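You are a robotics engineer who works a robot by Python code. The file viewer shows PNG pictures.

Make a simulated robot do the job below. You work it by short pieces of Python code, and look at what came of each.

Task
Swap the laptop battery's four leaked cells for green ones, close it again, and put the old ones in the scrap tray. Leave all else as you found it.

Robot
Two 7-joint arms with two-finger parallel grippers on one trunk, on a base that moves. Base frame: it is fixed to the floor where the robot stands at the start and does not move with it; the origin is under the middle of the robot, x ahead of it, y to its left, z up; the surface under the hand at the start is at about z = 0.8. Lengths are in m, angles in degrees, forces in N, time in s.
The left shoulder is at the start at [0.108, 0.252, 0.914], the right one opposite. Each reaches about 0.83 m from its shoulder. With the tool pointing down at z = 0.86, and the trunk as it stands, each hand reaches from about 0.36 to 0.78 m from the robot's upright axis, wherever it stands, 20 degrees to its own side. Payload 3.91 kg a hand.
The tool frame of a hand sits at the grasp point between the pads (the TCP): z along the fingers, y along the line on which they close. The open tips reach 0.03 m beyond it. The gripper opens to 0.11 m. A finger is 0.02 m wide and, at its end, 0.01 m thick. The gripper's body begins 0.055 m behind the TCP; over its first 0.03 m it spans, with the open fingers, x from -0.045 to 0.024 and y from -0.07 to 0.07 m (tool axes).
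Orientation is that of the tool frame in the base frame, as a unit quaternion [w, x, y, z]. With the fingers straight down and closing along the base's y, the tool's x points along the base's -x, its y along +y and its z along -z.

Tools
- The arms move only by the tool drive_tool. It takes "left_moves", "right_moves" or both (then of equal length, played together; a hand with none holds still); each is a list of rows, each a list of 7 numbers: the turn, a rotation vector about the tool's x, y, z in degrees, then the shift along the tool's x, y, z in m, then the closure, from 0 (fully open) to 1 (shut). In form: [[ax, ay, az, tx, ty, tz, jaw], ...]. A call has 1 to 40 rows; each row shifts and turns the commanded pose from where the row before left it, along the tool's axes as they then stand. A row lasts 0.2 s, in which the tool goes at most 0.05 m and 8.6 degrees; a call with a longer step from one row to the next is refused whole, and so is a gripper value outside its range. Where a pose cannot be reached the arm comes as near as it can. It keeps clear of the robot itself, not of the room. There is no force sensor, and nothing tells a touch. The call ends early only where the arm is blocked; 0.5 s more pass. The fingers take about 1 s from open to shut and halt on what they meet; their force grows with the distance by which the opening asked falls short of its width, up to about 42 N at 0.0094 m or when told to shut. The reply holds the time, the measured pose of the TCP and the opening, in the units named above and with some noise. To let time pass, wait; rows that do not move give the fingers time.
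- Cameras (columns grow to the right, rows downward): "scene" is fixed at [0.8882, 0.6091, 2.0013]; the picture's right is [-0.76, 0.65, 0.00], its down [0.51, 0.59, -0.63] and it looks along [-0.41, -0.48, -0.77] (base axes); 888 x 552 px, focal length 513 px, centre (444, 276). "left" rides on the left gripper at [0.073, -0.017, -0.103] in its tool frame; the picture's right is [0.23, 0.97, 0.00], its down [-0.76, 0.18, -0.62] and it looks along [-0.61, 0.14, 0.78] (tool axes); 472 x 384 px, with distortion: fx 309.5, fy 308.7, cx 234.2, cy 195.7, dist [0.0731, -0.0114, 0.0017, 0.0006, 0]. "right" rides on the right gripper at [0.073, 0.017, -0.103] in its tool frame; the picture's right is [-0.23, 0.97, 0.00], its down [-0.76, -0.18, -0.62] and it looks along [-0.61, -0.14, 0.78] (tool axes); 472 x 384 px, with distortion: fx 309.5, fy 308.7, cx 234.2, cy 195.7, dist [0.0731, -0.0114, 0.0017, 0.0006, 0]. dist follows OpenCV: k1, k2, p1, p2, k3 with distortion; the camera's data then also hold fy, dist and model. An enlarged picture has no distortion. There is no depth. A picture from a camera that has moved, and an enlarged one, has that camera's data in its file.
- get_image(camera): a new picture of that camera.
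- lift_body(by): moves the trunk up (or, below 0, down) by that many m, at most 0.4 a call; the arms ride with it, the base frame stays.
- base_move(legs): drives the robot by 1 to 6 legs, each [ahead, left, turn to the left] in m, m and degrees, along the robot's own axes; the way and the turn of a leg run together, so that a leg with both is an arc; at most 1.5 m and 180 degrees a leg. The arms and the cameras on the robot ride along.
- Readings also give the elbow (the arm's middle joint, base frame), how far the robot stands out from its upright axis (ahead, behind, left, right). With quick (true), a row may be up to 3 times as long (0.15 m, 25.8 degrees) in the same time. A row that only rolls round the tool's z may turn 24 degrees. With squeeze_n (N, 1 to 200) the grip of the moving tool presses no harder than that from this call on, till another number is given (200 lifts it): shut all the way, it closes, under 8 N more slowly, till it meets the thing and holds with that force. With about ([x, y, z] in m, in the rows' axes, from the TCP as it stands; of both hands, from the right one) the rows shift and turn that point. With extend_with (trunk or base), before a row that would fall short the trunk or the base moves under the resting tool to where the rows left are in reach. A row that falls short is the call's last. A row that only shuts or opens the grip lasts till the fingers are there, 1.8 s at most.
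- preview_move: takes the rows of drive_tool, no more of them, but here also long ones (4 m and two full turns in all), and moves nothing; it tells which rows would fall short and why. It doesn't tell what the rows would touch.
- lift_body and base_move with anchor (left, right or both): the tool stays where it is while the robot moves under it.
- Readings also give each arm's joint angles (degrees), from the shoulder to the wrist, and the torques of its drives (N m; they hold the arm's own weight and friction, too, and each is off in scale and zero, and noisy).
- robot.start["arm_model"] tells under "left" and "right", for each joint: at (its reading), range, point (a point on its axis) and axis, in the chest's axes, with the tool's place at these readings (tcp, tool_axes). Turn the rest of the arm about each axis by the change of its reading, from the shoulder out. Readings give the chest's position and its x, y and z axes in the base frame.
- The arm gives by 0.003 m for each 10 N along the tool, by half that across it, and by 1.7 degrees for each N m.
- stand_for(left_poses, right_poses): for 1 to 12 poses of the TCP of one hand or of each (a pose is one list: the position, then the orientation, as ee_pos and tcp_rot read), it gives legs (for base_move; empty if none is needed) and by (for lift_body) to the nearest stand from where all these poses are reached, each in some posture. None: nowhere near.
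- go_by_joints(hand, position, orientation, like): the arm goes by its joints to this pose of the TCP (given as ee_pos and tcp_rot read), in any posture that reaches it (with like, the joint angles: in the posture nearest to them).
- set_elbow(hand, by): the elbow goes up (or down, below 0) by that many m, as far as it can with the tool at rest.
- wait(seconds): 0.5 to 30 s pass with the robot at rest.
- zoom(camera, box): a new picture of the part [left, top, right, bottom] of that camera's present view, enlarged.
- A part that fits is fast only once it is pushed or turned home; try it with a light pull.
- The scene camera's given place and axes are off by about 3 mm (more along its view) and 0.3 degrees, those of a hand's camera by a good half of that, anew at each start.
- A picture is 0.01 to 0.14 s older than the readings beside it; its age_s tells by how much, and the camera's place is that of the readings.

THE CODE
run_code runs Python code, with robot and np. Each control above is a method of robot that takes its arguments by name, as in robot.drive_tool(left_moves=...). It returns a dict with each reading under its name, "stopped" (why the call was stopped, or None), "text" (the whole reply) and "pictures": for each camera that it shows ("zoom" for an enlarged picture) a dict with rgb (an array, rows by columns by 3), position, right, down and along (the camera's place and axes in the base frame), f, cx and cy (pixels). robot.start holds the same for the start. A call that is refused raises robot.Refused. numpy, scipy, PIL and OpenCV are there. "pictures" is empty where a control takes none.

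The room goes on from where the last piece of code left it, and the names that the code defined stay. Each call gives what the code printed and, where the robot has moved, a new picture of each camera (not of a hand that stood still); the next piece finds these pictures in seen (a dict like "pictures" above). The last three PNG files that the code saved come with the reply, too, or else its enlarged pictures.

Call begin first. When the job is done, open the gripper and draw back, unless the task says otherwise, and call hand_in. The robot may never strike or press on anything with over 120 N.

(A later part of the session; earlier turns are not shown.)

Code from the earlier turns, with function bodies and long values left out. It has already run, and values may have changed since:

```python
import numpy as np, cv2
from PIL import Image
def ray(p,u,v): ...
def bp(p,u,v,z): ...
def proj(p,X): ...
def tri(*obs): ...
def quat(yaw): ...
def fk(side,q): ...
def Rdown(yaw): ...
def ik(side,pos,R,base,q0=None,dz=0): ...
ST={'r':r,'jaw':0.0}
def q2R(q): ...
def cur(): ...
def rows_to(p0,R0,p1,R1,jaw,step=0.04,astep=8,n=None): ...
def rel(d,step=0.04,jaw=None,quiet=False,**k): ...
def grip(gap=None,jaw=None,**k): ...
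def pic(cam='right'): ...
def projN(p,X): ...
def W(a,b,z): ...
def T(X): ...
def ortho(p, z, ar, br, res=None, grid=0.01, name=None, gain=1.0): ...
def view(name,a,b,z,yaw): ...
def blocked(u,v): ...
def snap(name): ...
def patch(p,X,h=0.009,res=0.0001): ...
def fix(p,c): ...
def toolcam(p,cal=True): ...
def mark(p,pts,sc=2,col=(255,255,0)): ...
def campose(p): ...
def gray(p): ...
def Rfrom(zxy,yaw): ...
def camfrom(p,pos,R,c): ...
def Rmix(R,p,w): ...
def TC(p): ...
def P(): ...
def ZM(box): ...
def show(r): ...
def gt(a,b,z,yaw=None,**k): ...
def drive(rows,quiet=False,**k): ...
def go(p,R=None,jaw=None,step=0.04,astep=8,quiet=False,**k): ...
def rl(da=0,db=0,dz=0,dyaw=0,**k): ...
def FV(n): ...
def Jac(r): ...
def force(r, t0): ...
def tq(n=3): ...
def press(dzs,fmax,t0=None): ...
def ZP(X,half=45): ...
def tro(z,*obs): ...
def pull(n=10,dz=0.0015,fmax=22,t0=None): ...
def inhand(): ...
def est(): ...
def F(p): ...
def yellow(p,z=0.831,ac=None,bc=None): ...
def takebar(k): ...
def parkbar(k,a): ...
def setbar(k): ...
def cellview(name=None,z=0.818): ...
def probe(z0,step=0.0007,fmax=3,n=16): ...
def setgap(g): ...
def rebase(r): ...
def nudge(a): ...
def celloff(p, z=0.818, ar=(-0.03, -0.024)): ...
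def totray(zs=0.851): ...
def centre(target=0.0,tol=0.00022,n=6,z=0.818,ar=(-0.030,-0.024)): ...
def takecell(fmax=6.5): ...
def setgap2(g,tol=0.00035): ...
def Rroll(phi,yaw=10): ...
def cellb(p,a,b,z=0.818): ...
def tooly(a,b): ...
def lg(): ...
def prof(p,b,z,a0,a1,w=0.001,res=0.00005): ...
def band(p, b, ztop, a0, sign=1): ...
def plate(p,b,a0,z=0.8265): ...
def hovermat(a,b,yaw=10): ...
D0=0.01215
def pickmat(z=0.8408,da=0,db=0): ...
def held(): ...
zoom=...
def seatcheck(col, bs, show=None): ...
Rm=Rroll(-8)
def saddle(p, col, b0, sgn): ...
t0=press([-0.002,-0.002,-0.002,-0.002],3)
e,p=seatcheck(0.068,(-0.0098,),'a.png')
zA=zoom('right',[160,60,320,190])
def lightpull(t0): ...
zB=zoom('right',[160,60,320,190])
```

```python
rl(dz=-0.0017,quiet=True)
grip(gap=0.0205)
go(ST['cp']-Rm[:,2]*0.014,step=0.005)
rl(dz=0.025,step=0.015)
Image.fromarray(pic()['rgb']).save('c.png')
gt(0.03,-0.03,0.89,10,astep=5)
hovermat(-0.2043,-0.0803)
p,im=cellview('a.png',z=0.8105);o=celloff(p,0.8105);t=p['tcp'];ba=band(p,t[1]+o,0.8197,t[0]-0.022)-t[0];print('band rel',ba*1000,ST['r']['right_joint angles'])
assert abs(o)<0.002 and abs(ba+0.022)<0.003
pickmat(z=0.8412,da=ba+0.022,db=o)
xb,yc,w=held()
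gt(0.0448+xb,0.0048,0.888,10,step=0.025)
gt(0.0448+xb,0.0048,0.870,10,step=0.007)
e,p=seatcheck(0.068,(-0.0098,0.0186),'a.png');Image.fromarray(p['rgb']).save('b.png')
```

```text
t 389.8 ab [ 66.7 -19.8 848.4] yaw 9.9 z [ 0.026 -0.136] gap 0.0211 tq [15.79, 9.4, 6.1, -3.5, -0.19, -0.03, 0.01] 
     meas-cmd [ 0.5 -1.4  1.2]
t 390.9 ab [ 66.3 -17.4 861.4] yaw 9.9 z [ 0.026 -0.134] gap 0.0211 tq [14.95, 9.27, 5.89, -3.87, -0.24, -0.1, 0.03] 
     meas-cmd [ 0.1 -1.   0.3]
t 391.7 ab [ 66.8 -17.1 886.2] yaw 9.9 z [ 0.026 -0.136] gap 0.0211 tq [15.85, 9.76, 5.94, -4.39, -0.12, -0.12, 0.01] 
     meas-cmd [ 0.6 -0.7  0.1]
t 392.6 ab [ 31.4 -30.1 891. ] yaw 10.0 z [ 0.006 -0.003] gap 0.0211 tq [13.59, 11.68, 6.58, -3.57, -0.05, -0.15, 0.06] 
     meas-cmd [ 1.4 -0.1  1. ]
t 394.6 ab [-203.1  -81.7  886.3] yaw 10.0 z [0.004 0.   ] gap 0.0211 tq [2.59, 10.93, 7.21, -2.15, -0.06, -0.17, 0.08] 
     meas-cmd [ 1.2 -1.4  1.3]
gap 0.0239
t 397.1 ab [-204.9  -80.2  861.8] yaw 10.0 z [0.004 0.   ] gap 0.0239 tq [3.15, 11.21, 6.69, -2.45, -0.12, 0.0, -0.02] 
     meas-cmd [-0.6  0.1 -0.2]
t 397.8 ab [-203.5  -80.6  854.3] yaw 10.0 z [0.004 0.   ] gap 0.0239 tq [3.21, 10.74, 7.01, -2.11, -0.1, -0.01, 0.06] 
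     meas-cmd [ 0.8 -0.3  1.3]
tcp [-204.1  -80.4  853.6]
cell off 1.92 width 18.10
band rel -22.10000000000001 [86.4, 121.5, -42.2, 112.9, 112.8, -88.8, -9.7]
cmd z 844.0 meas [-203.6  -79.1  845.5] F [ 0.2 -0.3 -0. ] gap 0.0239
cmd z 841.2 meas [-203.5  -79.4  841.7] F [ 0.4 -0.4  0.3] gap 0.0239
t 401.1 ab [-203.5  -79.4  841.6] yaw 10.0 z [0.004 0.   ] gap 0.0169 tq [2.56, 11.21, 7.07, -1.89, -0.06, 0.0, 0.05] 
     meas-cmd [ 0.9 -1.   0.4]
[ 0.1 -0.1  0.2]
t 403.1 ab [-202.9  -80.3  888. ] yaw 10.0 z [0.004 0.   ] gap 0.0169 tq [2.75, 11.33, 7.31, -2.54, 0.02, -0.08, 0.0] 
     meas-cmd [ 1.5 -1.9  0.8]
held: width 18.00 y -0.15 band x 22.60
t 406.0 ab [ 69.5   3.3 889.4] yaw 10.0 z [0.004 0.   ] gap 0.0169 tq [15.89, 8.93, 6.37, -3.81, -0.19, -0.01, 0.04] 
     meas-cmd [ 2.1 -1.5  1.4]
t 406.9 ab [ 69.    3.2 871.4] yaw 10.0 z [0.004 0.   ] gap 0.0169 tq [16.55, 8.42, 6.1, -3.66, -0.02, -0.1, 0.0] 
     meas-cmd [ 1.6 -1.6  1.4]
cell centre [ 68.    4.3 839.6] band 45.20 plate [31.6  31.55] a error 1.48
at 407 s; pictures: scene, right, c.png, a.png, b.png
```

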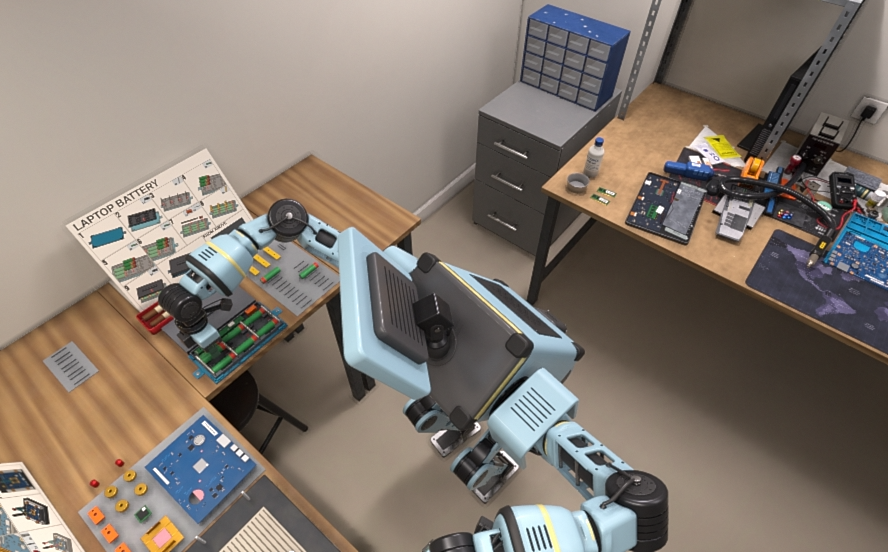

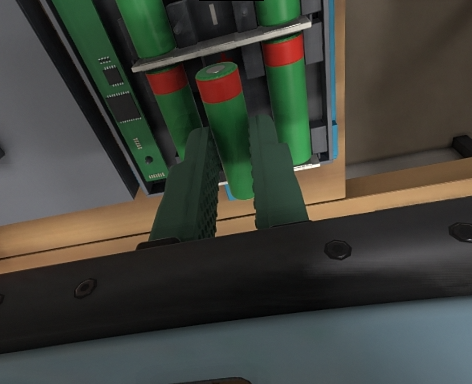

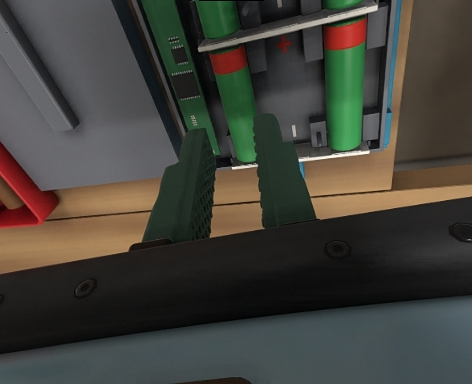

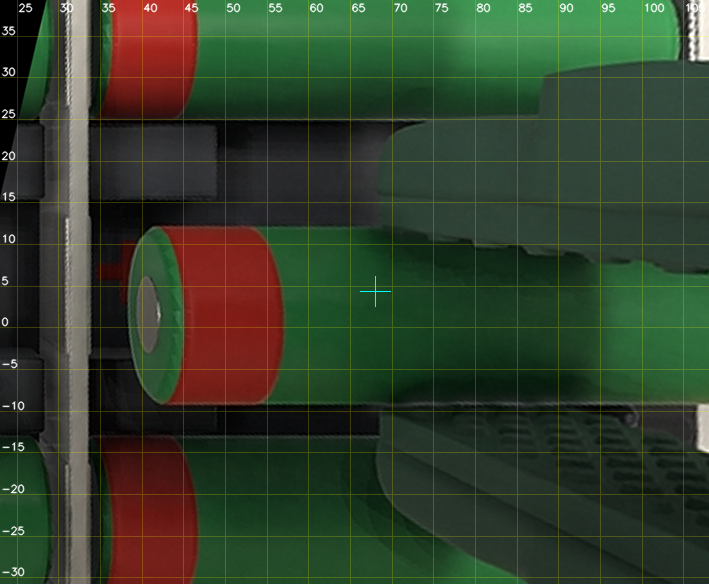

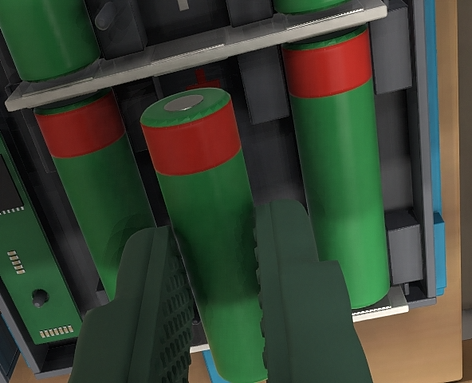

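```python
def midcheck(col,show=None):
    p=F(zoom('right',[130,20,350,199]));pos,R=est();c=T(pos+R@np.array([0,0,0.0315]))
    ab=band(p,c[1],c[2]+0.0092,c[0]-0.022);pl=[plate(p,c[1]+s*0.0142,col-0.0350) for s in (-1,1)]
    a0=np.mean(pl)+D0;nb=[]
    for s in (-1,1):
        res=0.00005;b0=c[1]+s*0.0284
        im=ortho(p,0.818,(a0-0.006,a0-0.002),(b0-0.013,b0+0.013),res=res,grid=None).astype(float).mean(1)
        sc=(im[:,0]-im[:,1])/(im.sum(1)+30);m=sc>0.5*np.median(sc[200:320]);i=j=260
        while i>0 and m[i-1]: i-=1
        while j<len(m)-1 and m[j+1]: j+=1
        nb.append((b0+0.013-i*res,b0+0.013-j*res))
    bm=(nb[0][0]+nb[1][1])/2
    ea=ab-a0;eb=c[1]-0.0001-bm
    print('cell',np.round(c*1000,1),'gap between neighbours %.1f'%((nb[1][1]-nb[0][0])*1000),'plate',np.round(np.array(pl)*1000,1),'err a %.2f b %.2f'%(ea*1000,eb*1000))
    if show:
        im=ortho(p,0.818,(col-0.045,col+0.04),(c[1]-0.04,c[1]+0.04),res=0.00012,grid=0.005);cv2.drawMarker(im,(int((c[0]-col+0.045)/0.00012),int(0.04/0.00012)),(0,255,255),0,30,1)
        Image.fromarray(im).save(show)
    assert abs(nb[1][1]-nb[0][0]-0.0384)<0.001 and abs(pl[0]-pl[1])<0.001
    return ea,eb
def align(col,tol=0.0004,n=4):
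    for i in range(n):
        ea,eb=midcheck(col,'a.png')
        if abs(ea)<tol and abs(eb)<tol: return True
        rl(da=-0.85*ea,db=-0.85*eb,quiet=True);drive([[0,0,0,0,0,0,ST['jaw']]],quiet=True)
    ea,eb=midcheck(col,'a.png');return abs(ea)<0.0008 and abs(eb)<0.0008
def lowermid(col):
    assert align(col)
    rl(dz=0.867-ST['cp'][2],quiet=True)
    t0=press([-0.002,-0.002,-0.002,-0.002],3)
    assert ST['cp'][2]<0.8592 and align(col)
    press([-0.002,-0.0015,-0.0012],3,t0=t0)
    return t0
t0=lowermid(0.068);midcheck(0.068,'a.png')
```

```text
cell [ 68.    4.3 839.1] gap between neighbours 38.7 plate [31.6 31.6] err a 1.68 b -1.82
cell [ 69.1   4.6 839.4] gap between neighbours 38.6 plate [34. 34.] err a 0.35 b -0.25
cmd z 865.0 meas [ 68.1   4.9 866.6] F [ 0.4  0.  -1.3] gap 0.0169
cmd z 863.0 meas [ 66.9   4.9 864.3] F [ 0.1 -0.1  0.6] gap 0.0169
cmd z 861.0 meas [ 67.6   4.7 862.2] F [ 0.4  0.2 -0.7] gap 0.0169
cmd z 859.0 meas [ 67.5   4.1 860.1] F [ 0.   0.1 -0.8] gap 0.0169
cell [ 66.6   5.7 828. ] gap between neighbours 38.6 plate [32.2 32.2] err a -0.38 b -0.52
cell [ 67.8   4.1 828.3] gap between neighbours 38.7 plate [33.5 33.4] err a -0.46 b -0.47
cell [ 67.4   6.8 828. ] gap between neighbours 38.6 plate [32.2 32.3] err a 0.38 b 0.13
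cmd z 857.0 meas [ 68.7   5.8 858.5] F [ 0.5 -0.2 -0.6] gap 0.0169
cmd z 855.5 meas [ 68.1   5.2 856.3] F [ 0.1  0.3 -0.2] gap 0.0169
cmd z 854.3 meas [ 68.    6.4 855.4] F [ 0.5 -0.3 -0.8] gap 0.0169
cell [ 67.2   6.9 823.3] gap between neighbours 38.2 plate [32.  32.1] err a 0.44 b 0.60
at 414 s; pictures: scene, right, a.png
```

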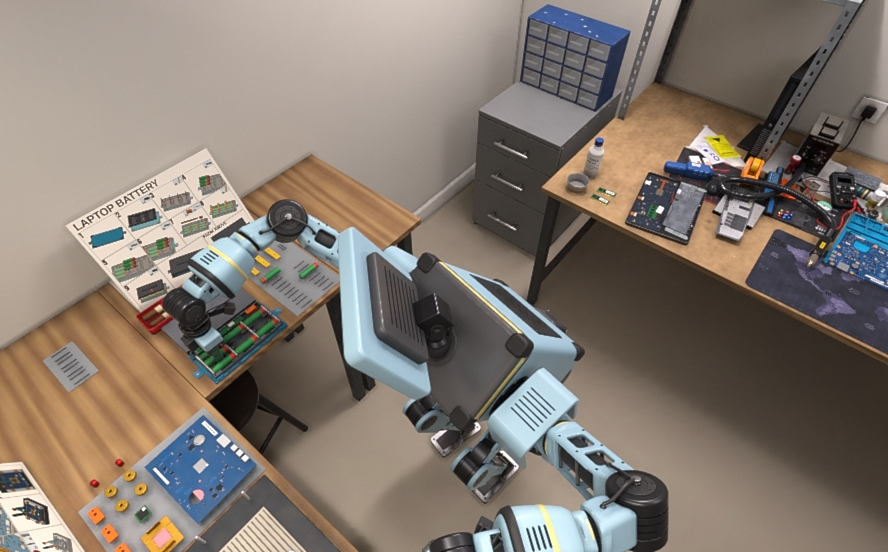

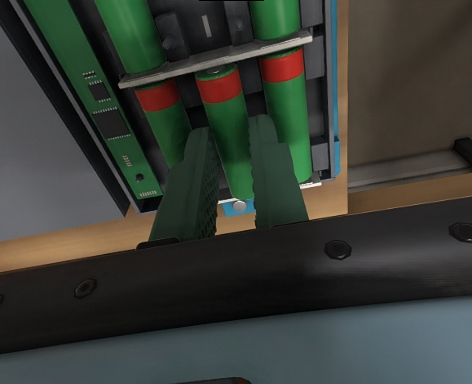

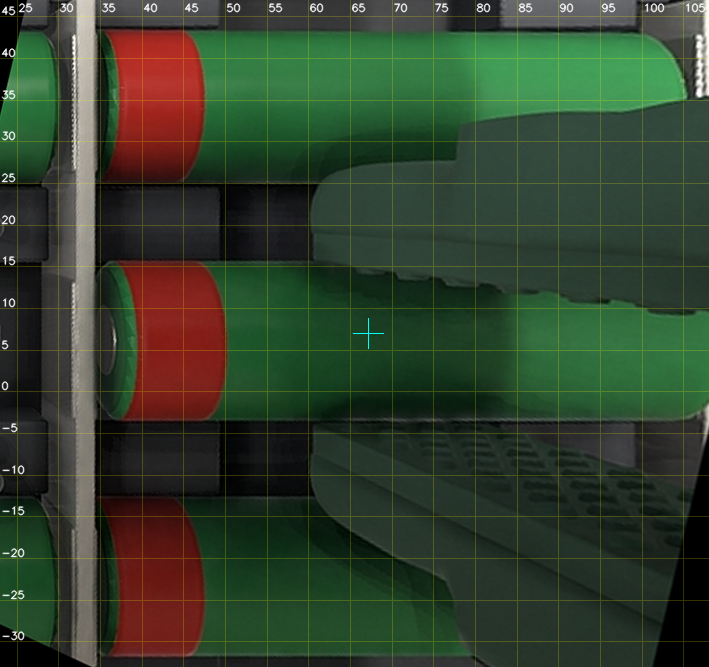

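```python
def dropmid(col,t0,ea=0,eb=0):
    rl(da=-0.7*ea,db=-0.7*eb,quiet=True)
    grip(gap=0.0203);print(np.round(force(ST['r'],t0),1))
    rl(dz=0.012,step=0.005,quiet=True)
    p=F(zoom('right',[130,20,350,199]));t=p['tcp']
    im1=ortho(p,0.818,(col-0.045,col+0.04),(t[1]-0.04,t[1]+0.04),res=0.00013,grid=0.005)
    print('bands before',[round(band(p,t[1]+s*0.0284,0.827,col-0.023)*1000,2) for s in (-1,0,1)])
    setgap(0.0)
    rl(dz=0.862-ST['cp'][2],quiet=True)
    t1=press([-0.001]*10,9)
    rl(dz=0.014,step=0.005,quiet=True)
    setgap(0.03)
    p=F(zoom('right',[130,20,350,199]));t=p['tcp']
    im2=ortho(p,0.818,(col-0.045,col+0.04),(t[1]-0.04,t[1]+0.04),res=0.00013,grid=0.005)
    print('bands after',[round(band(p,t[1]+s*0.0284,0.827,col-0.023)*1000,2) for s in (-1,0,1)])
    Image.fromarray(np.hstack([im1,im2])).save('a.png')
dropmid(0.068,t0,0.00044,0.0006)
```

```text
t 415.0 ab [ 68.1   6.5 855.4] yaw 10.0 z [0.004 0.   ] gap 0.021 tq [15.56, 9.04, 6.19, -3.68, 0.01, -0.04, 0.06] 
     meas-cmd [ 1.7 -0.3  1.1]
[ 0.   0.4 -0. ]
bands before [np.float64(46.35), np.float64(46.6), np.float64(46.3)]
gap 0.0
cmd z 861.0 meas [ 68.2   6.1 862.4] F [ 0.2 -0.4 -0.8] gap 0.0
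cmd z 860.0 meas [ 67.3   6.  861.8] F [ 0.1 -0.3 -0.4] gap 0.0
cmd z 859.0 meas [ 67.5   6.5 860.4] F [ 0.4 -0.3 -0.9] gap 0.0
cmd z 858.0 meas [ 68.2   5.5 859.6] F [ 0.1 -0.5 -0.5] gap 0.0
cmd z 857.0 meas [ 67.9   6.2 858.6] F [ 0.2 -0.3 -0.4] gap 0.0
cmd z 856.0 meas [ 67.8   6.6 858.3] F [ 0.4 -1.2 -1.2] gap 0.0
cmd z 855.0 meas [ 67.7   6.6 858.3] F [ 0.1 -1.  -1.3] gap 0.0
cmd z 854.0 meas [ 67.7   6.6 858.3] F [ 2.2 -1.6 -4.6] gap 0.0
cmd z 853.0 meas [ 67.7   6.6 858.3] F [ 1.  -3.7 -6.1] gap 0.0
cmd z 852.0 meas [ 67.7   6.6 858.3] F [ 1.2 -3.1 -7.1] gap 0.0
gap 0.0301
bands after [np.float64(44.7), np.float64(44.7), np.float64(44.65)]
at 425 s; pictures: scene, right, a.png
```

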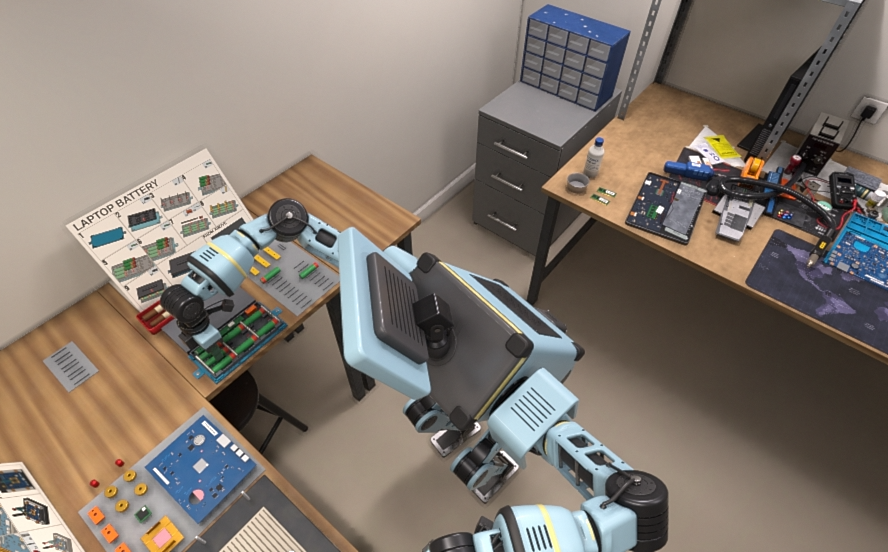

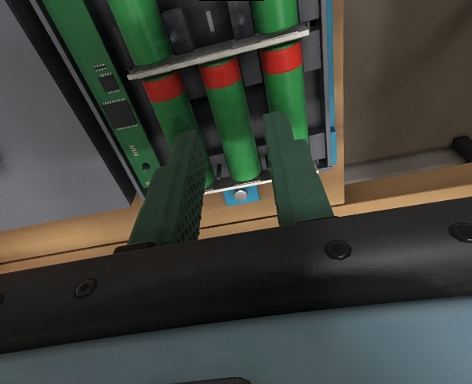

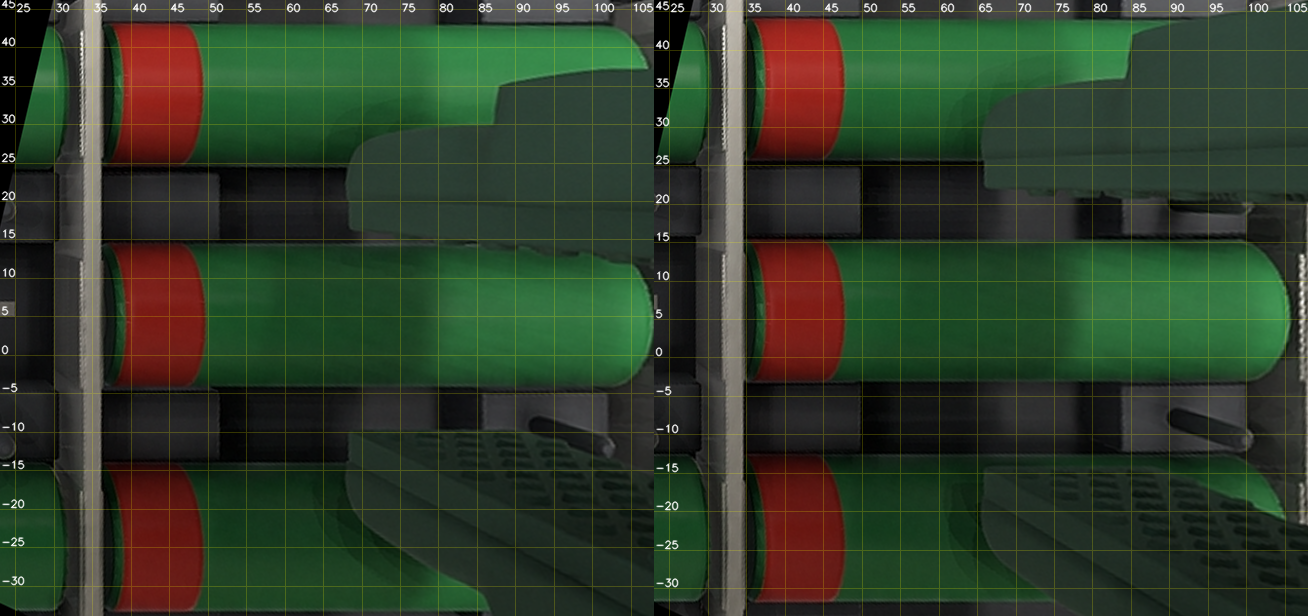

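```python
rl(dz=0.025,step=0.015)
hovermat(-0.2865,-0.0425)
p,im=cellview('c.png',z=0.8105);o=celloff(p,0.8105);t=p['tcp'];ba=band(p,t[1]+o,0.8197,t[0]-0.022)-t[0];print('band rel',ba*1000,ST['r']['right_joint angles'])
```

```text
t 425.5 ab [ 68.3   5.3 893.6] yaw 10.0 z [0.004 0.   ] gap 0.0301 tq [15.7, 9.58, 6.23, -3.71, 0.03, -0.08, 0.02] 
     meas-cmd [ 1.9 -1.5  2.6]
t 428.3 ab [-285.7  -42.6  885.4] yaw 10.1 z [0.006 0.001] gap 0.0301 tq [-1.99, 6.91, 6.71, -2.61, 0.0, -0.16, 0.08] 
     meas-cmd [ 0.8 -0.1  0.4]
gap 0.0231
t 431.0 ab [-285.1  -42.8  862.5] yaw 10.1 z [ 0.004 -0.002] gap 0.0231 tq [-1.33, 7.13, 6.78, -2.46, 0.05, -0.06, 0.06] 
     meas-cmd [ 1.4 -0.3  0.5]
t 431.9 ab [-283.7  -43.4  855.6] yaw 10.1 z [0.004 0.   ] gap 0.0231 tq [-1.9, 6.42, 6.21, -2.68, -0.1, -0.01, 0.03] 
     meas-cmd [ 2.8 -0.9  2.6]
tcp [-283.7  -43.4  855.6]
cell off 0.17 width 18.20
band rel -24.850000000000037 [102.2, 134.2, -54.0, 125.6, 114.1, -90.2, -12.5]
at 432 s; pictures: scene, right, c.png
```

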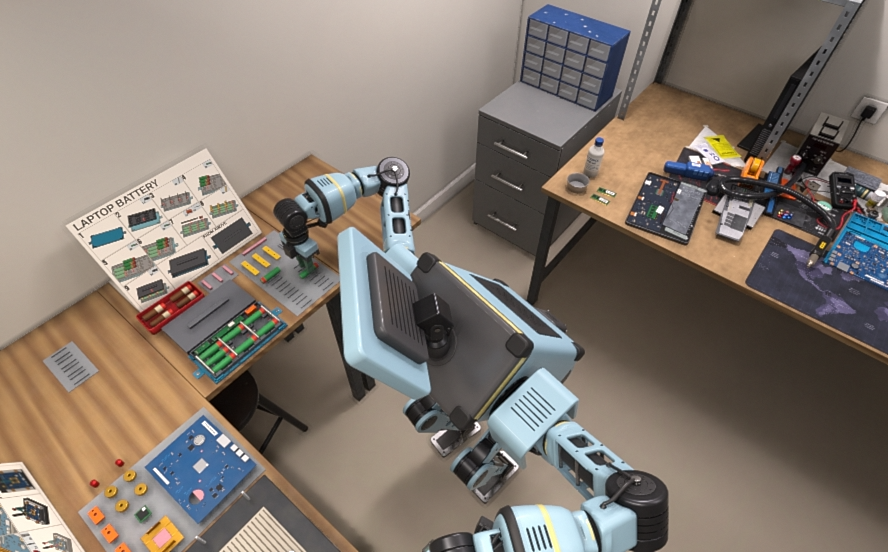

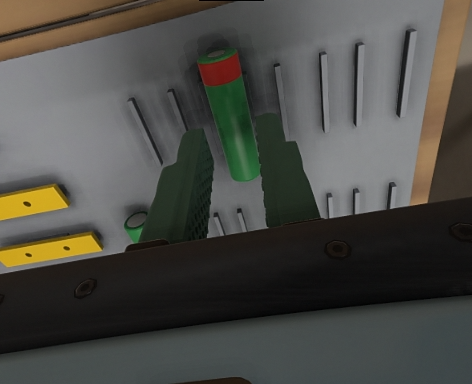

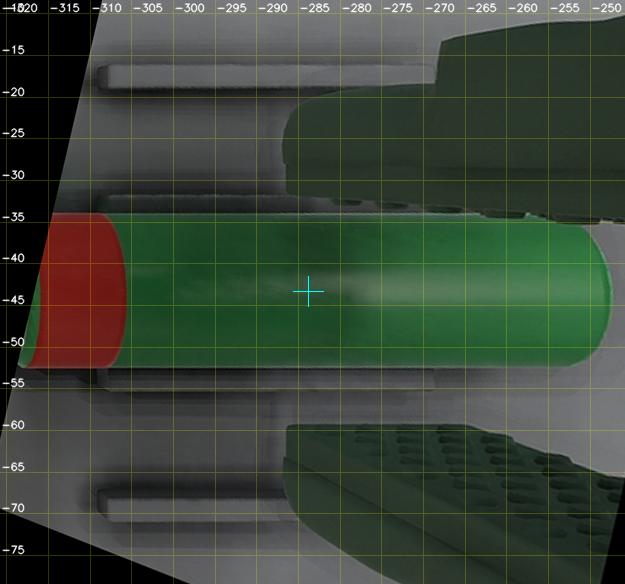

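```python
ST['cp']=ST['cp']+W(0.001,-0.0005,0.001)-W(0,0,0)
pickmat(z=0.8414,da=ba+0.022,db=o)
xb,yc,w=held()
gt(-0.0962+xb,0.0048,0.888,10,step=0.025)
gt(-0.0962+xb,0.0048,0.870,10,step=0.007)
t0=lowermid(-0.074);ea,eb=midcheck(-0.074,'a.png')
```

```text
cmd z 844.0 meas [-288.7  -42.4  843.2] F [ 0.1 -0.4 -0.6] gap 0.0231
cmd z 841.4 meas [-287.5  -42.8  840.6] F [ 0.3 -0.3  0.8] gap 0.0231
t 435.0 ab [-287.4  -42.8  840.8] yaw 10.1 z [0.004 0.   ] gap 0.0167 tq [-1.83, 7.01, 6.61, -2.05, -0.04, -0.06, 0.05] 
     meas-cmd [ 0.9 -0.  -0.6]
[-0.   0.   0.2]
t 436.9 ab [-289.   -43.8  887.8] yaw 10.0 z [0.004 0.   ] gap 0.0167 tq [-1.95, 6.64, 6.42, -2.68, -0.14, -0.03, 0.06] 
     meas-cmd [-0.6 -1.   0.4]
held: width 18.20 y -0.25 band x 22.25
t 439.2 ab [-73.3   5.3 887.3] yaw 10.0 z [0.004 0.   ] gap 0.0167 tq [9.25, 13.43, 6.91, -1.97, -0.12, 0.04, 0.07] 
     meas-cmd [ 0.7  0.5 -0.7]
t 440.1 ab [-72.8   3.2 868.9] yaw 10.1 z [0.004 0.   ] gap 0.0167 tq [9.58, 13.74, 7.14, -2.29, -0.14, -0.04, 0.04] 
     meas-cmd [ 1.2 -1.6 -1.1]
cell [-73.5   4.3 838.4] gap between neighbours 38.2 plate [-108.8 -108.8] err a 0.98 b -0.85
cell [-74.4   5.4 838.7] gap between neighbours 38.6 plate [-108.4 -108.4] err a -0.33 b 0.42
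cell [-74.2   5.1 838.7] gap between neighbours 38.6 plate [-108.2 -108.2] err a -0.34 b 0.38
cmd z 865.0 meas [-73.8   5.5 864.2] F [ 0.1 -0.1 -1.4] gap 0.0167
cmd z 863.0 meas [-73.3   5.3 864.4] F [-0.1 -0.1 -1. ] gap 0.0167
cmd z 861.0 meas [-73.4   3.4 862.3] F [0.1 0.6 0.3] gap 0.0167
cmd z 859.0 meas [-74.4   5.3 860. ] F [ 0.2 -0.1 -1.1] gap 0.0167
cell [-74.4   5.2 828. ] gap between neighbours 38.4 plate [-108.3 -108.2] err a -0.48 b -0.55
cell [-74.1   5.4 827.7] gap between neighbours 38.4 plate [-108.3 -108.3] err a -0.16 b -0.17
cmd z 857.0 meas [-74.4   6.2 857.6] F [ 0.2 -0.1 -0.6] gap 0.0167
cmd z 855.5 meas [-75.    5.1 856. ] F [ 0.1 -0.1 -0.5] gap 0.0167
cmd z 854.3 meas [-73.2   5.  854.9] F [ 0.1  0.2 -0.4] gap 0.0167
cell [-73.7   5.4 823.2] gap between neighbours 38.2 plate [-108.2 -108.2] err a 0.16 b -0.17
at 447 s; pictures: scene, right, a.png
```

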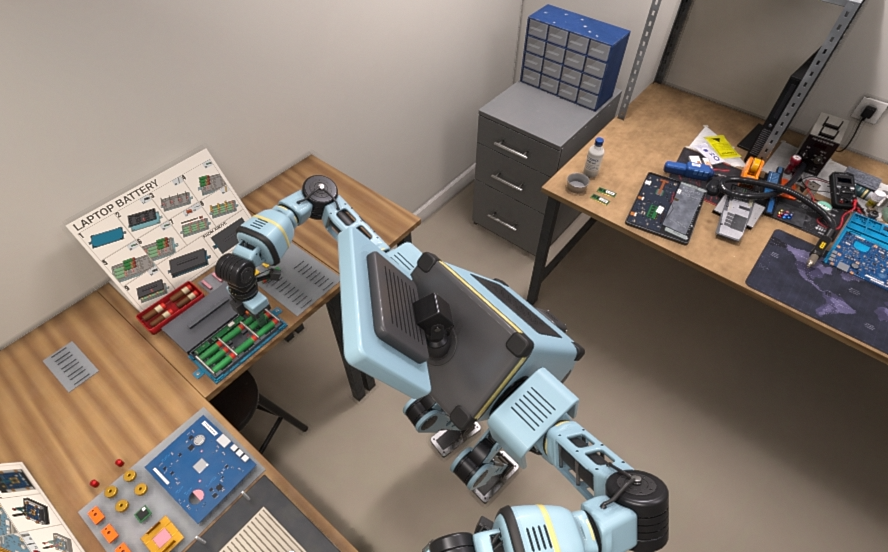

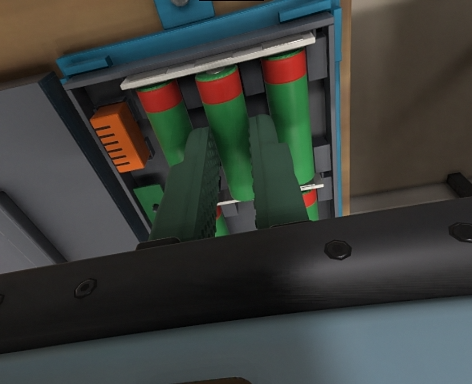

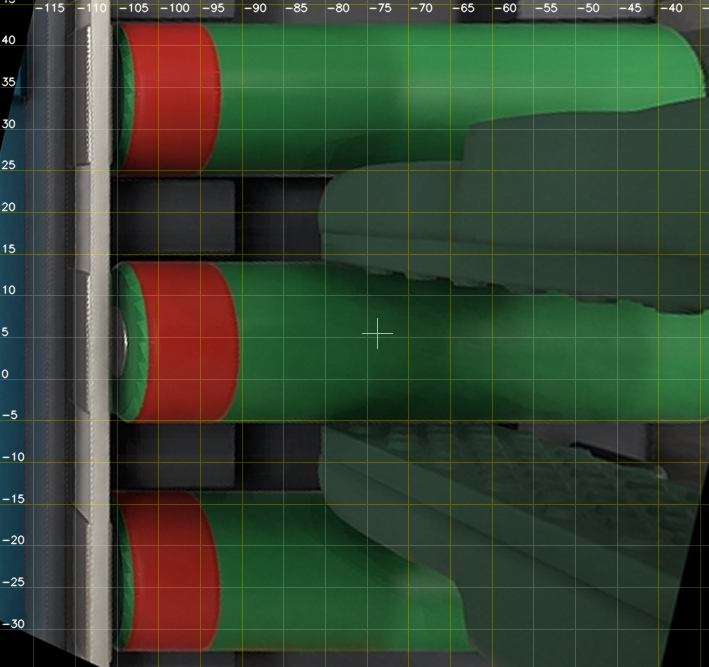

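```python
dropmid(-0.074,t0)
rl(dz=0.025,step=0.015)
gt(-0.2025,-0.118,0.895,10,step=0.03)
gt(-0.2025,-0.118,0.895,-80)
print(ST['r']['right_joint angles'])
rows=rows_to(ST['cp'],ST['cR'],W(-0.2025,-0.118,0.885),Rdown(-170),0.7)+rows_to(W(-0.2025,-0.118,0.885),Rdown(-170),W(-0.2025,-0.118,0.841),Rdown(-170),0.7)
print(robot.preview_move(right_moves=rows)['text'])
```

```text
t 448.5 ab [-73.2   5.1 855.1] yaw 10.1 z [ 0.006 -0.001] gap 0.0224 tq [9.24, 13.09, 6.87, -1.89, -0.14, -0.03, 0.14] 
     meas-cmd [ 0.9 -0.5  0.8]
[-0.1 -0.1 -1.1]
bands before [np.float64(-95.0), np.float64(-95.45), np.float64(-95.15)]
gap 0.0
cmd z 861.0 meas [-73.5   5.5 861. ] F [ 0.4  0.  -1.2] gap 0.0
cmd z 860.0 meas [-73.3   5.5 860.5] F [ 0.2 -0.2 -1.2] gap 0.0
cmd z 859.0 meas [-73.5   5.  858.6] F [ 0.3 -0.2 -1.6] gap 0.0
cmd z 858.0 meas [-73.7   5.4 858.1] F [ 0.5 -0.2 -0.9] gap 0.0
cmd z 857.0 meas [-73.7   5.5 858.1] F [0.  0.  0.1] gap 0.0
cmd z 856.0 meas [-73.6   5.4 857.9] F [ 0.4  0.4 -3.7] gap 0.0
cmd z 855.0 meas [-73.4   5.1 857.8] F [ 1.1  0.4 -6.8] gap 0.0
cmd z 854.0 meas [-73.4   5.1 857.7] F [ 0.4  1.3 -5.8] gap 0.0
cmd z 853.0 meas [-73.4   5.1 857.7] F [ 1.5  0.7 -9.9] gap 0.0
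gap 0.0297
bands after [np.float64(-95.55), np.float64(-95.6), np.float64(-95.65)]
t 458.8 ab [-73.9   6.1 891.8] yaw 10.2 z [0.006 0.001] gap 0.0297 tq [8.37, 14.07, 7.19, -2.92, 0.08, -0.14, -0.01] 
     meas-cmd [ 0.2  0.5 -0.2]
t 460.5 ab [-203.3 -117.9  894.7] yaw 10.1 z [0.006 0.003] gap 0.0297 tq [3.48, 12.5, 7.59, -1.75, -0.15, 0.0, 0.09] 
     meas-cmd [-0.8  0.1 -0.3]
t 463.2 ab [-201.6 -117.8  895.8] yaw -80.2 z [-0.002  0.001] gap 0.0297 tq [3.29, 14.38, 6.41, -2.9, 0.01, 0.0, 0.04] 
     meas-cmd [0.9 0.2 0.8]
[70.8, 128.3, -34.8, 101.5, 122.1, -85.5, 69.1]
every row is in reach
at 463 s; pictures: scene, right, a.png
```

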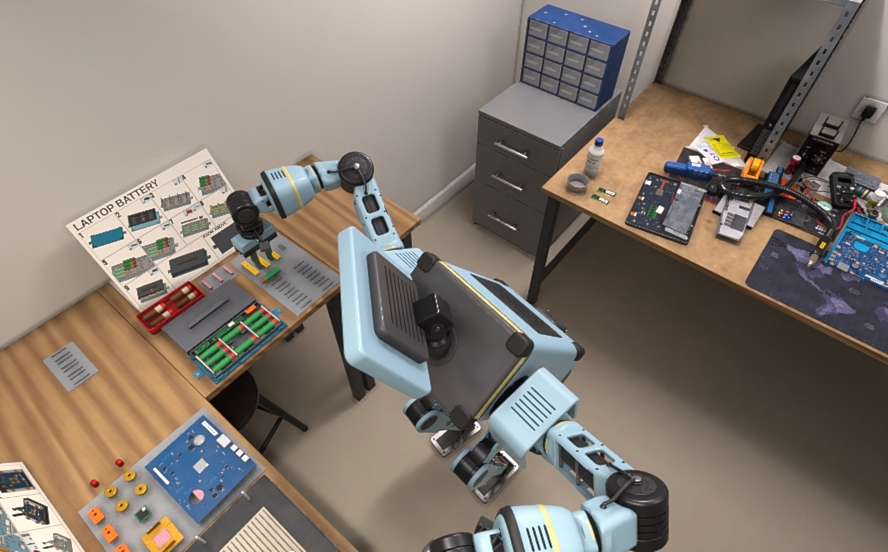

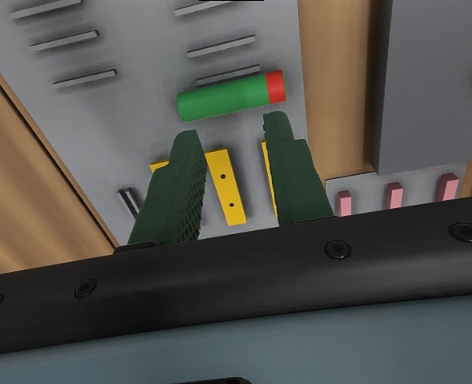

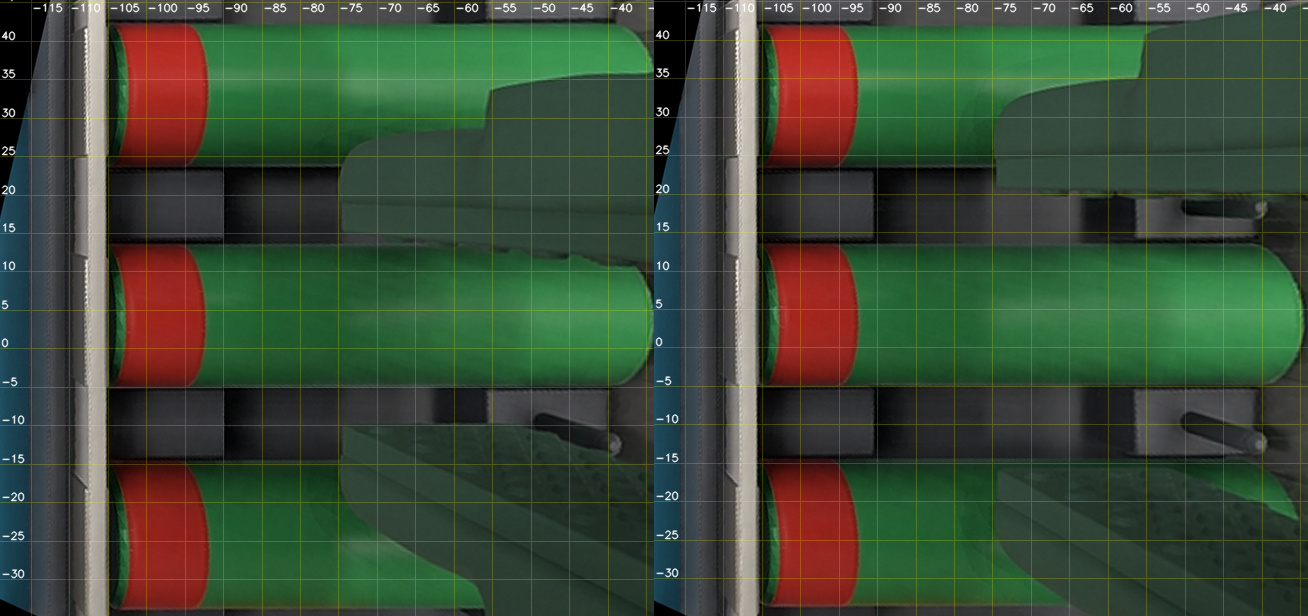

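```python
hovermat(-0.2025,-0.118,-170)
p,im=cellview('c.png',z=0.8105);o=celloff(p,0.8105,ar=(0.024,0.030));t=p['tcp'];ba=band(p,t[1]+o,0.8197,t[0]+0.022,sign=-1)-t[0];print('band rel',ba*1000,ST['r']['right_joint angles'])
```

```text
t 465.9 ab [-202.9 -118.4  885.3] yaw -170.1 z [0. 0.] gap 0.0297 tq [3.99, 14.31, 5.6, -3.76, -0.08, -0.03, -0.01] 
     meas-cmd [-0.4 -0.4  0.3]
gap 0.0233
t 468.5 ab [-202.9 -118.4  862.9] yaw -170.1 z [0. 0.] gap 0.0233 tq [3.52, 13.89, 5.89, -4.19, -0.12, -0.06, 0.01] 
     meas-cmd [-0.4 -0.4  0.9]
t 469.3 ab [-203.1 -117.5  855.3] yaw -170.1 z [-0.002 -0.   ] gap 0.0233 tq [3.89, 13.62, 5.54, -3.31, -0.08, 0.06, 0.11] 
     meas-cmd [-0.6  0.5  2.3]
tcp [-202.7 -117.9  853.9]
cell off 0.35 width 18.15
band rel 21.999999999999993 [61.0, 135.4, -41.2, 105.0, 129.4, -70.3, 153.3]
at 469 s; pictures: scene, right, c.png
```

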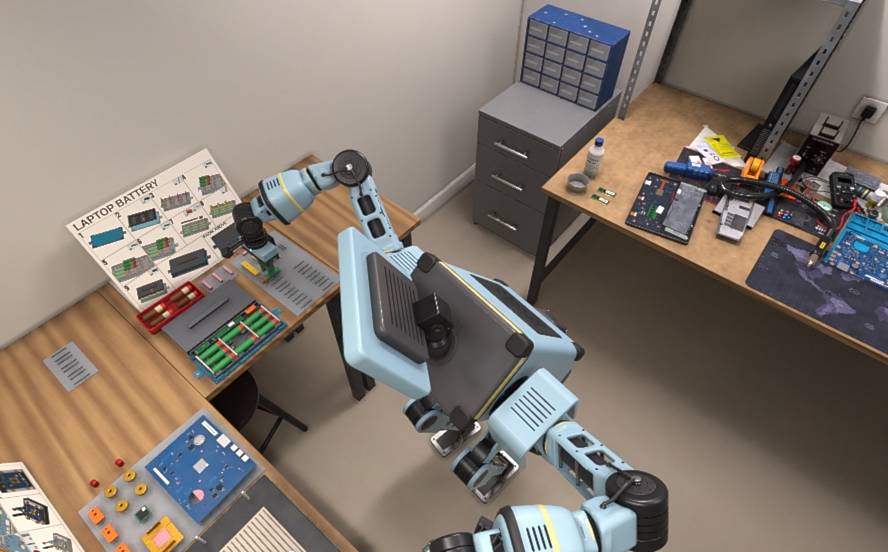

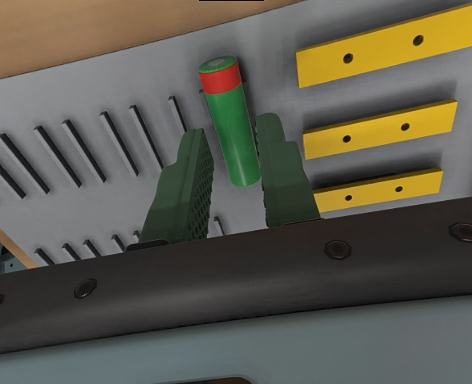

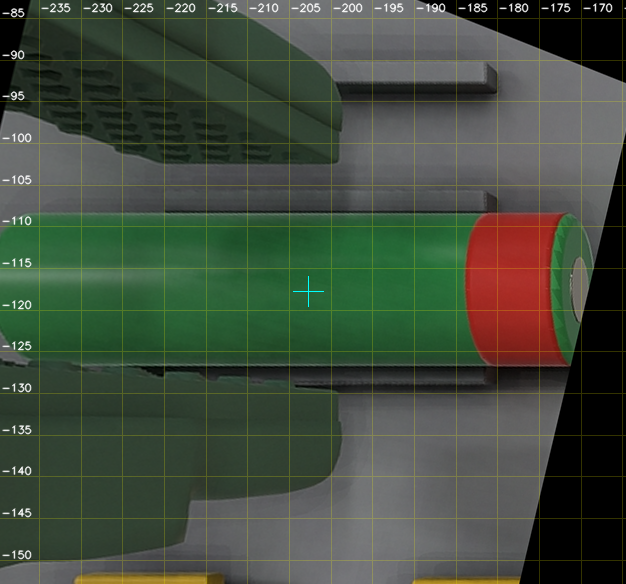

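```python
pickmat(z=0.8406,da=ba-0.022,db=o)
xb,yc,w=held()
gt(-0.2025,-0.1,0.888,-80,astep=7)
gt(-0.2025,-0.08,0.888,10,astep=7)
xb,yc,w=held()
gt(-0.0255+xb,0.0050,0.888,10,step=0.025)
gt(-0.0255+xb,0.0050,0.870,10,step=0.007)
t0=lowermid(-0.003);ea,eb=midcheck(-0.003,'a.png')
```

```text
cmd z 844.0 meas [-200.8 -117.8  844.8] F [ 0.3 -0.9 -1.6] gap 0.0233
cmd z 840.6 meas [-201.7 -117.7  841.5] F [ 0.3 -0.3 -1.3] gap 0.0233
t 472.4 ab [-201.2 -117.8  841.5] yaw -170.1 z [-0.002  0.002] gap 0.0165 tq [4.69, 14.44, 5.73, -3.45, -0.1, 0.12, 0.05] 
     meas-cmd [ 1.3 -0.2  0.9]
[ 0.6 -0.4 -0.4]
t 474.4 ab [-202.  -116.7  887.4] yaw -170.1 z [-0.002  0.002] gap 0.0165 tq [4.41, 14.07, 5.9, -4.18, -0.1, -0.04, 0.03] 
     meas-cmd [0.5 1.  0.8]
held: width 18.45 y -0.20 band x 21.00
t 477.5 ab [-202.6  -99.8  889.6] yaw -79.9 z [0.003 0.003] gap 0.0165 tq [2.5, 13.14, 7.67, -2.71, -0.14, -0.03, 0.08] 
     meas-cmd [-0.1  0.2  1.6]
t 480.5 ab [-201.3  -80.3  887.9] yaw 9.9 z [0. 0.] gap 0.0165 tq [3.71, 10.99, 7.21, -1.85, -0.19, 0.08, 0.05] 
     meas-cmd [ 1.2 -0.3 -0.1]
held: width 18.35 y -0.20 band x 21.00
t 482.8 ab [ -3.8   3.4 889.6] yaw 9.5 z [0.002 0.   ] gap 0.0165 tq [11.69, 12.14, 6.87, -3.16, 0.08, -0.03, 0.05] 
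     meas-cmd [ 0.7 -1.6  1.6]
t 483.7 ab [ -3.4   2.7 869.6] yaw 9.5 z [0. 0.] gap 0.0165 tq [12.72, 11.45, 7.45, -2.95, -0.06, 0.02, 0.08] 
     meas-cmd [ 1.1 -2.3 -0.4]
cell [ -4.2   4.3 838.6] gap between neighbours 38.2 plate [-38.2 -38.3] err a 1.01 b -1.77
cell [ -5.4   6.2 838.9] gap between neighbours 38.6 plate [-38.  -37.9] err a -0.53 b -0.27
cell [ -4.6   6.2 838.7] gap between neighbours 38.5 plate [-38.1 -38. ] err a 0.32 b 0.30
cmd z 865.0 meas [ -3.6   6.3 866.7] F [ 0.4 -0.1 -1.5] gap 0.0165
cmd z 863.0 meas [ -4.3   5.9 864.4] F [ 0.5  0.4 -1.1] gap 0.0165
cmd z 861.0 meas [ -3.8   5.9 862.1] F [ 0.4  0.1 -0.9] gap 0.0165
cmd z 859.0 meas [ -4.7   5.7 859.7] F [ 0.5  0.2 -0.5] gap 0.0165
cell [ -4.8   6.4 827.9] gap between neighbours 38.2 plate [-37.7 -37.7] err a -0.23 b 0.60
cell [ -4.5   5.9 828. ] gap between neighbours 38.4 plate [-37.8 -37.8] err a 0.20 b -0.15
cmd z 857.0 meas [ -4.6   4.8 857.4] F [ 0.7  0.1 -1.4] gap 0.0165
cmd z 855.5 meas [ -3.5   4.5 856.8] F [ 0.4 -0.  -0.7] gap 0.0165
cmd z 854.3 meas [ -3.7   4.7 855.4] F [ 0.4 -0.1 -1.5] gap 0.0165
cell [ -4.4   5.8 823.3] gap between neighbours 38.2 plate [-38.2 -38.2] err a 0.69 b -0.28
at 491 s; pictures: scene, right, a.png
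```

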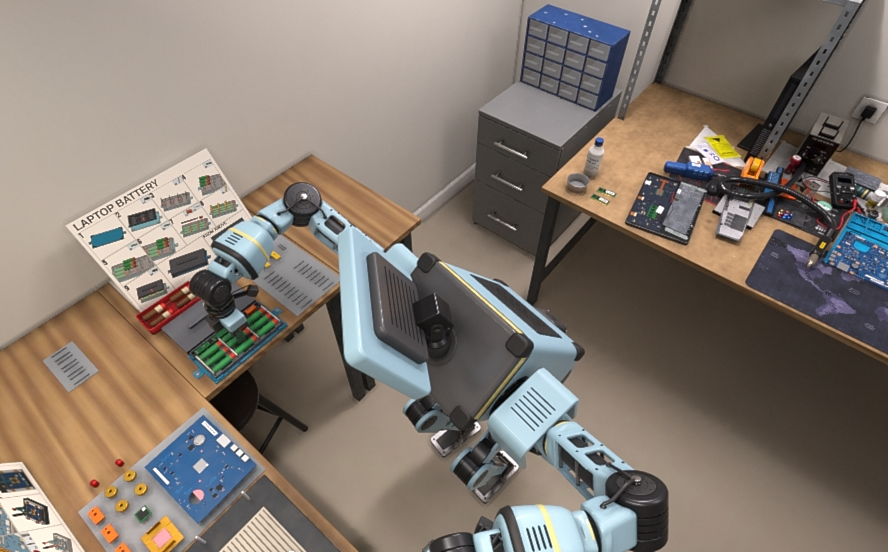

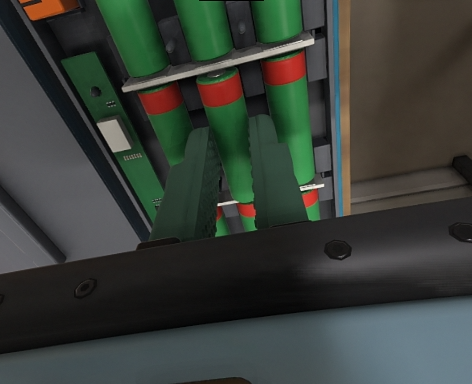

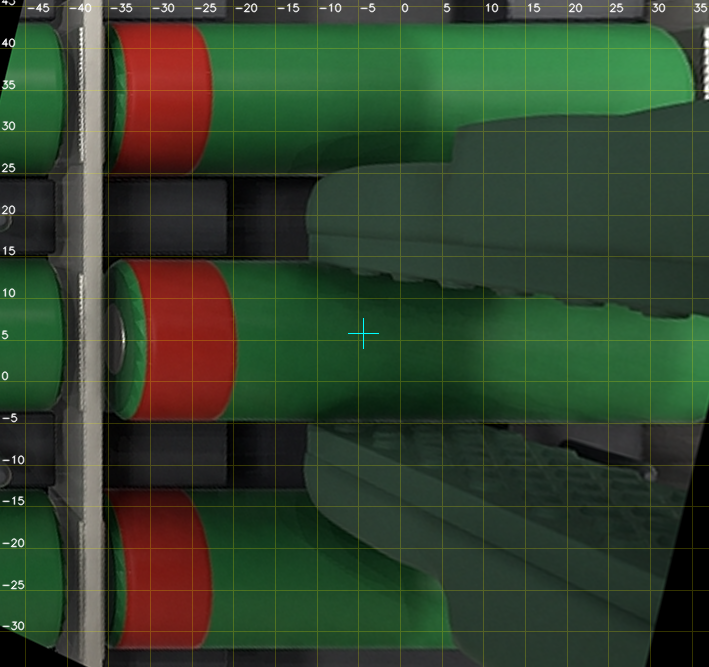

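```python
dropmid(-0.003,t0,ea,eb)
rl(dz=0.02,step=0.015)
ims=[]
for col in (-0.074,-0.003,0.068):
    gt(col-0.005,0.005,0.885,10,jaw=0.0);drive([[0,0,0,0,0,0,0.0]]*3,quiet=True)
    p=F(zoom('right',[110,0,370,211]))
    print(col,[round(band(p,0.0048+s*0.0284,0.827,col-0.022)*1000,2) for s in (-1,0,1)],[round(plate(p,0.0048+s*0.0142,col-0.0345)*1000,2) for s in (-1,1)])
    ims.append(ortho(p,0.818,(col-0.04,col+0.045),(-0.06,0.06),res=0.00018,grid=None))
Image.fromarray(np.hstack(ims)).save('b.png')
```

```text
t 492.0 ab [ -4.1   5.2 855.3] yaw 9.9 z [-0.002 -0.   ] gap 0.0204 tq [11.46, 12.55, 6.77, -3.09, -0.05, -0.06, 0.02] 
     meas-cmd [ 1.1 -1.2  1. ]
[ 0.2  0.1 -0.9]
bands before [np.float64(-25.95), np.float64(-26.85), np.float64(-25.9)]
gap 0.0
cmd z 861.0 meas [ -3.3   4.7 862.7] F [ 0.6 -0.2 -0.8] gap 0.0
cmd z 860.0 meas [ -4.1   5.1 860.9] F [ 0.6 -0.1 -0.1] gap 0.0
cmd z 859.0 meas [ -4.5   5.2 860.1] F [ 0.6 -0.2 -1.3] gap 0.0
cmd z 858.0 meas [ -4.6   5.1 859. ] F [ 0.6 -0.  -1.2] gap 0.0
cmd z 857.0 meas [ -4.6   5.1 858.9] F [-0.   0.1 -0.3] gap 0.0
cmd z 856.0 meas [ -4.3   5.  858.5] F [-1.   0.8 -1.9] gap 0.0
cmd z 855.0 meas [ -4.7   5.  857.1] F [-0.4  1.2 -4.2] gap 0.0
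cmd z 854.0 meas [ -4.7   5.  857. ] F [-1.2 -1.2 -6.9] gap 0.0
cmd z 853.0 meas [ -4.7   5.1 857. ] F [ 1.1  1.4 -9. ] gap 0.0
cmd z 852.0 meas [ -4.8   5.1 857. ] F [ -0.2  -0.6 -10.8] gap 0.0
gap 0.03
bands after [np.float64(-25.8), np.float64(-25.75), np.float64(-25.75)]
t 503.1 ab [ -4.8   5.2 885.5] yaw 9.9 z [-0.002 -0.   ] gap 0.03 tq [12.22, 11.73, 6.88, -3.33, -0.07, -0.05, 0.05] 
     meas-cmd [ 0.4 -1.2 -0.5]
t 504.0 ab [-77.5   3.6 886.1] yaw 9.9 z [ 0.01  -0.003] gap 0.11 tq [8.46, 14.01, 7.0, -2.72, 0.0, -0.1, 0.04] 
     meas-cmd [ 1.5 -1.4  1.1]
-0.074 [np.float64(-95.6), np.float64(-95.65), np.float64(-95.65)] [np.float64(-107.9), np.float64(-107.9)]
t 505.5 ab [ -6.5   4.4 887. ] yaw 10.0 z [ 0.    -0.004] gap 0.11 tq [12.23, 11.11, 6.68, -2.7, -0.17, -0.01, 0.06] 
     meas-cmd [ 1.5 -0.6  2. ]
-0.003 [np.float64(-26.1), np.float64(-26.1), np.float64(-26.05)] [np.float64(-38.3), np.float64(-38.3)]
t 507.0 ab [ 66.1   4.8 885.7] yaw 9.9 z [ 0.003 -0.006] gap 0.11 tq [15.52, 8.8, 6.3, -3.24, -0.18, 0.01, 0.09] 
     meas-cmd [ 3.1 -0.2  0.7]
0.068 [np.float64(46.35), np.float64(46.3), np.float64(46.25)] [np.float64(34.1), np.float64(34.1)]
at 508 s; pictures: scene, right, a.png, b.png
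```

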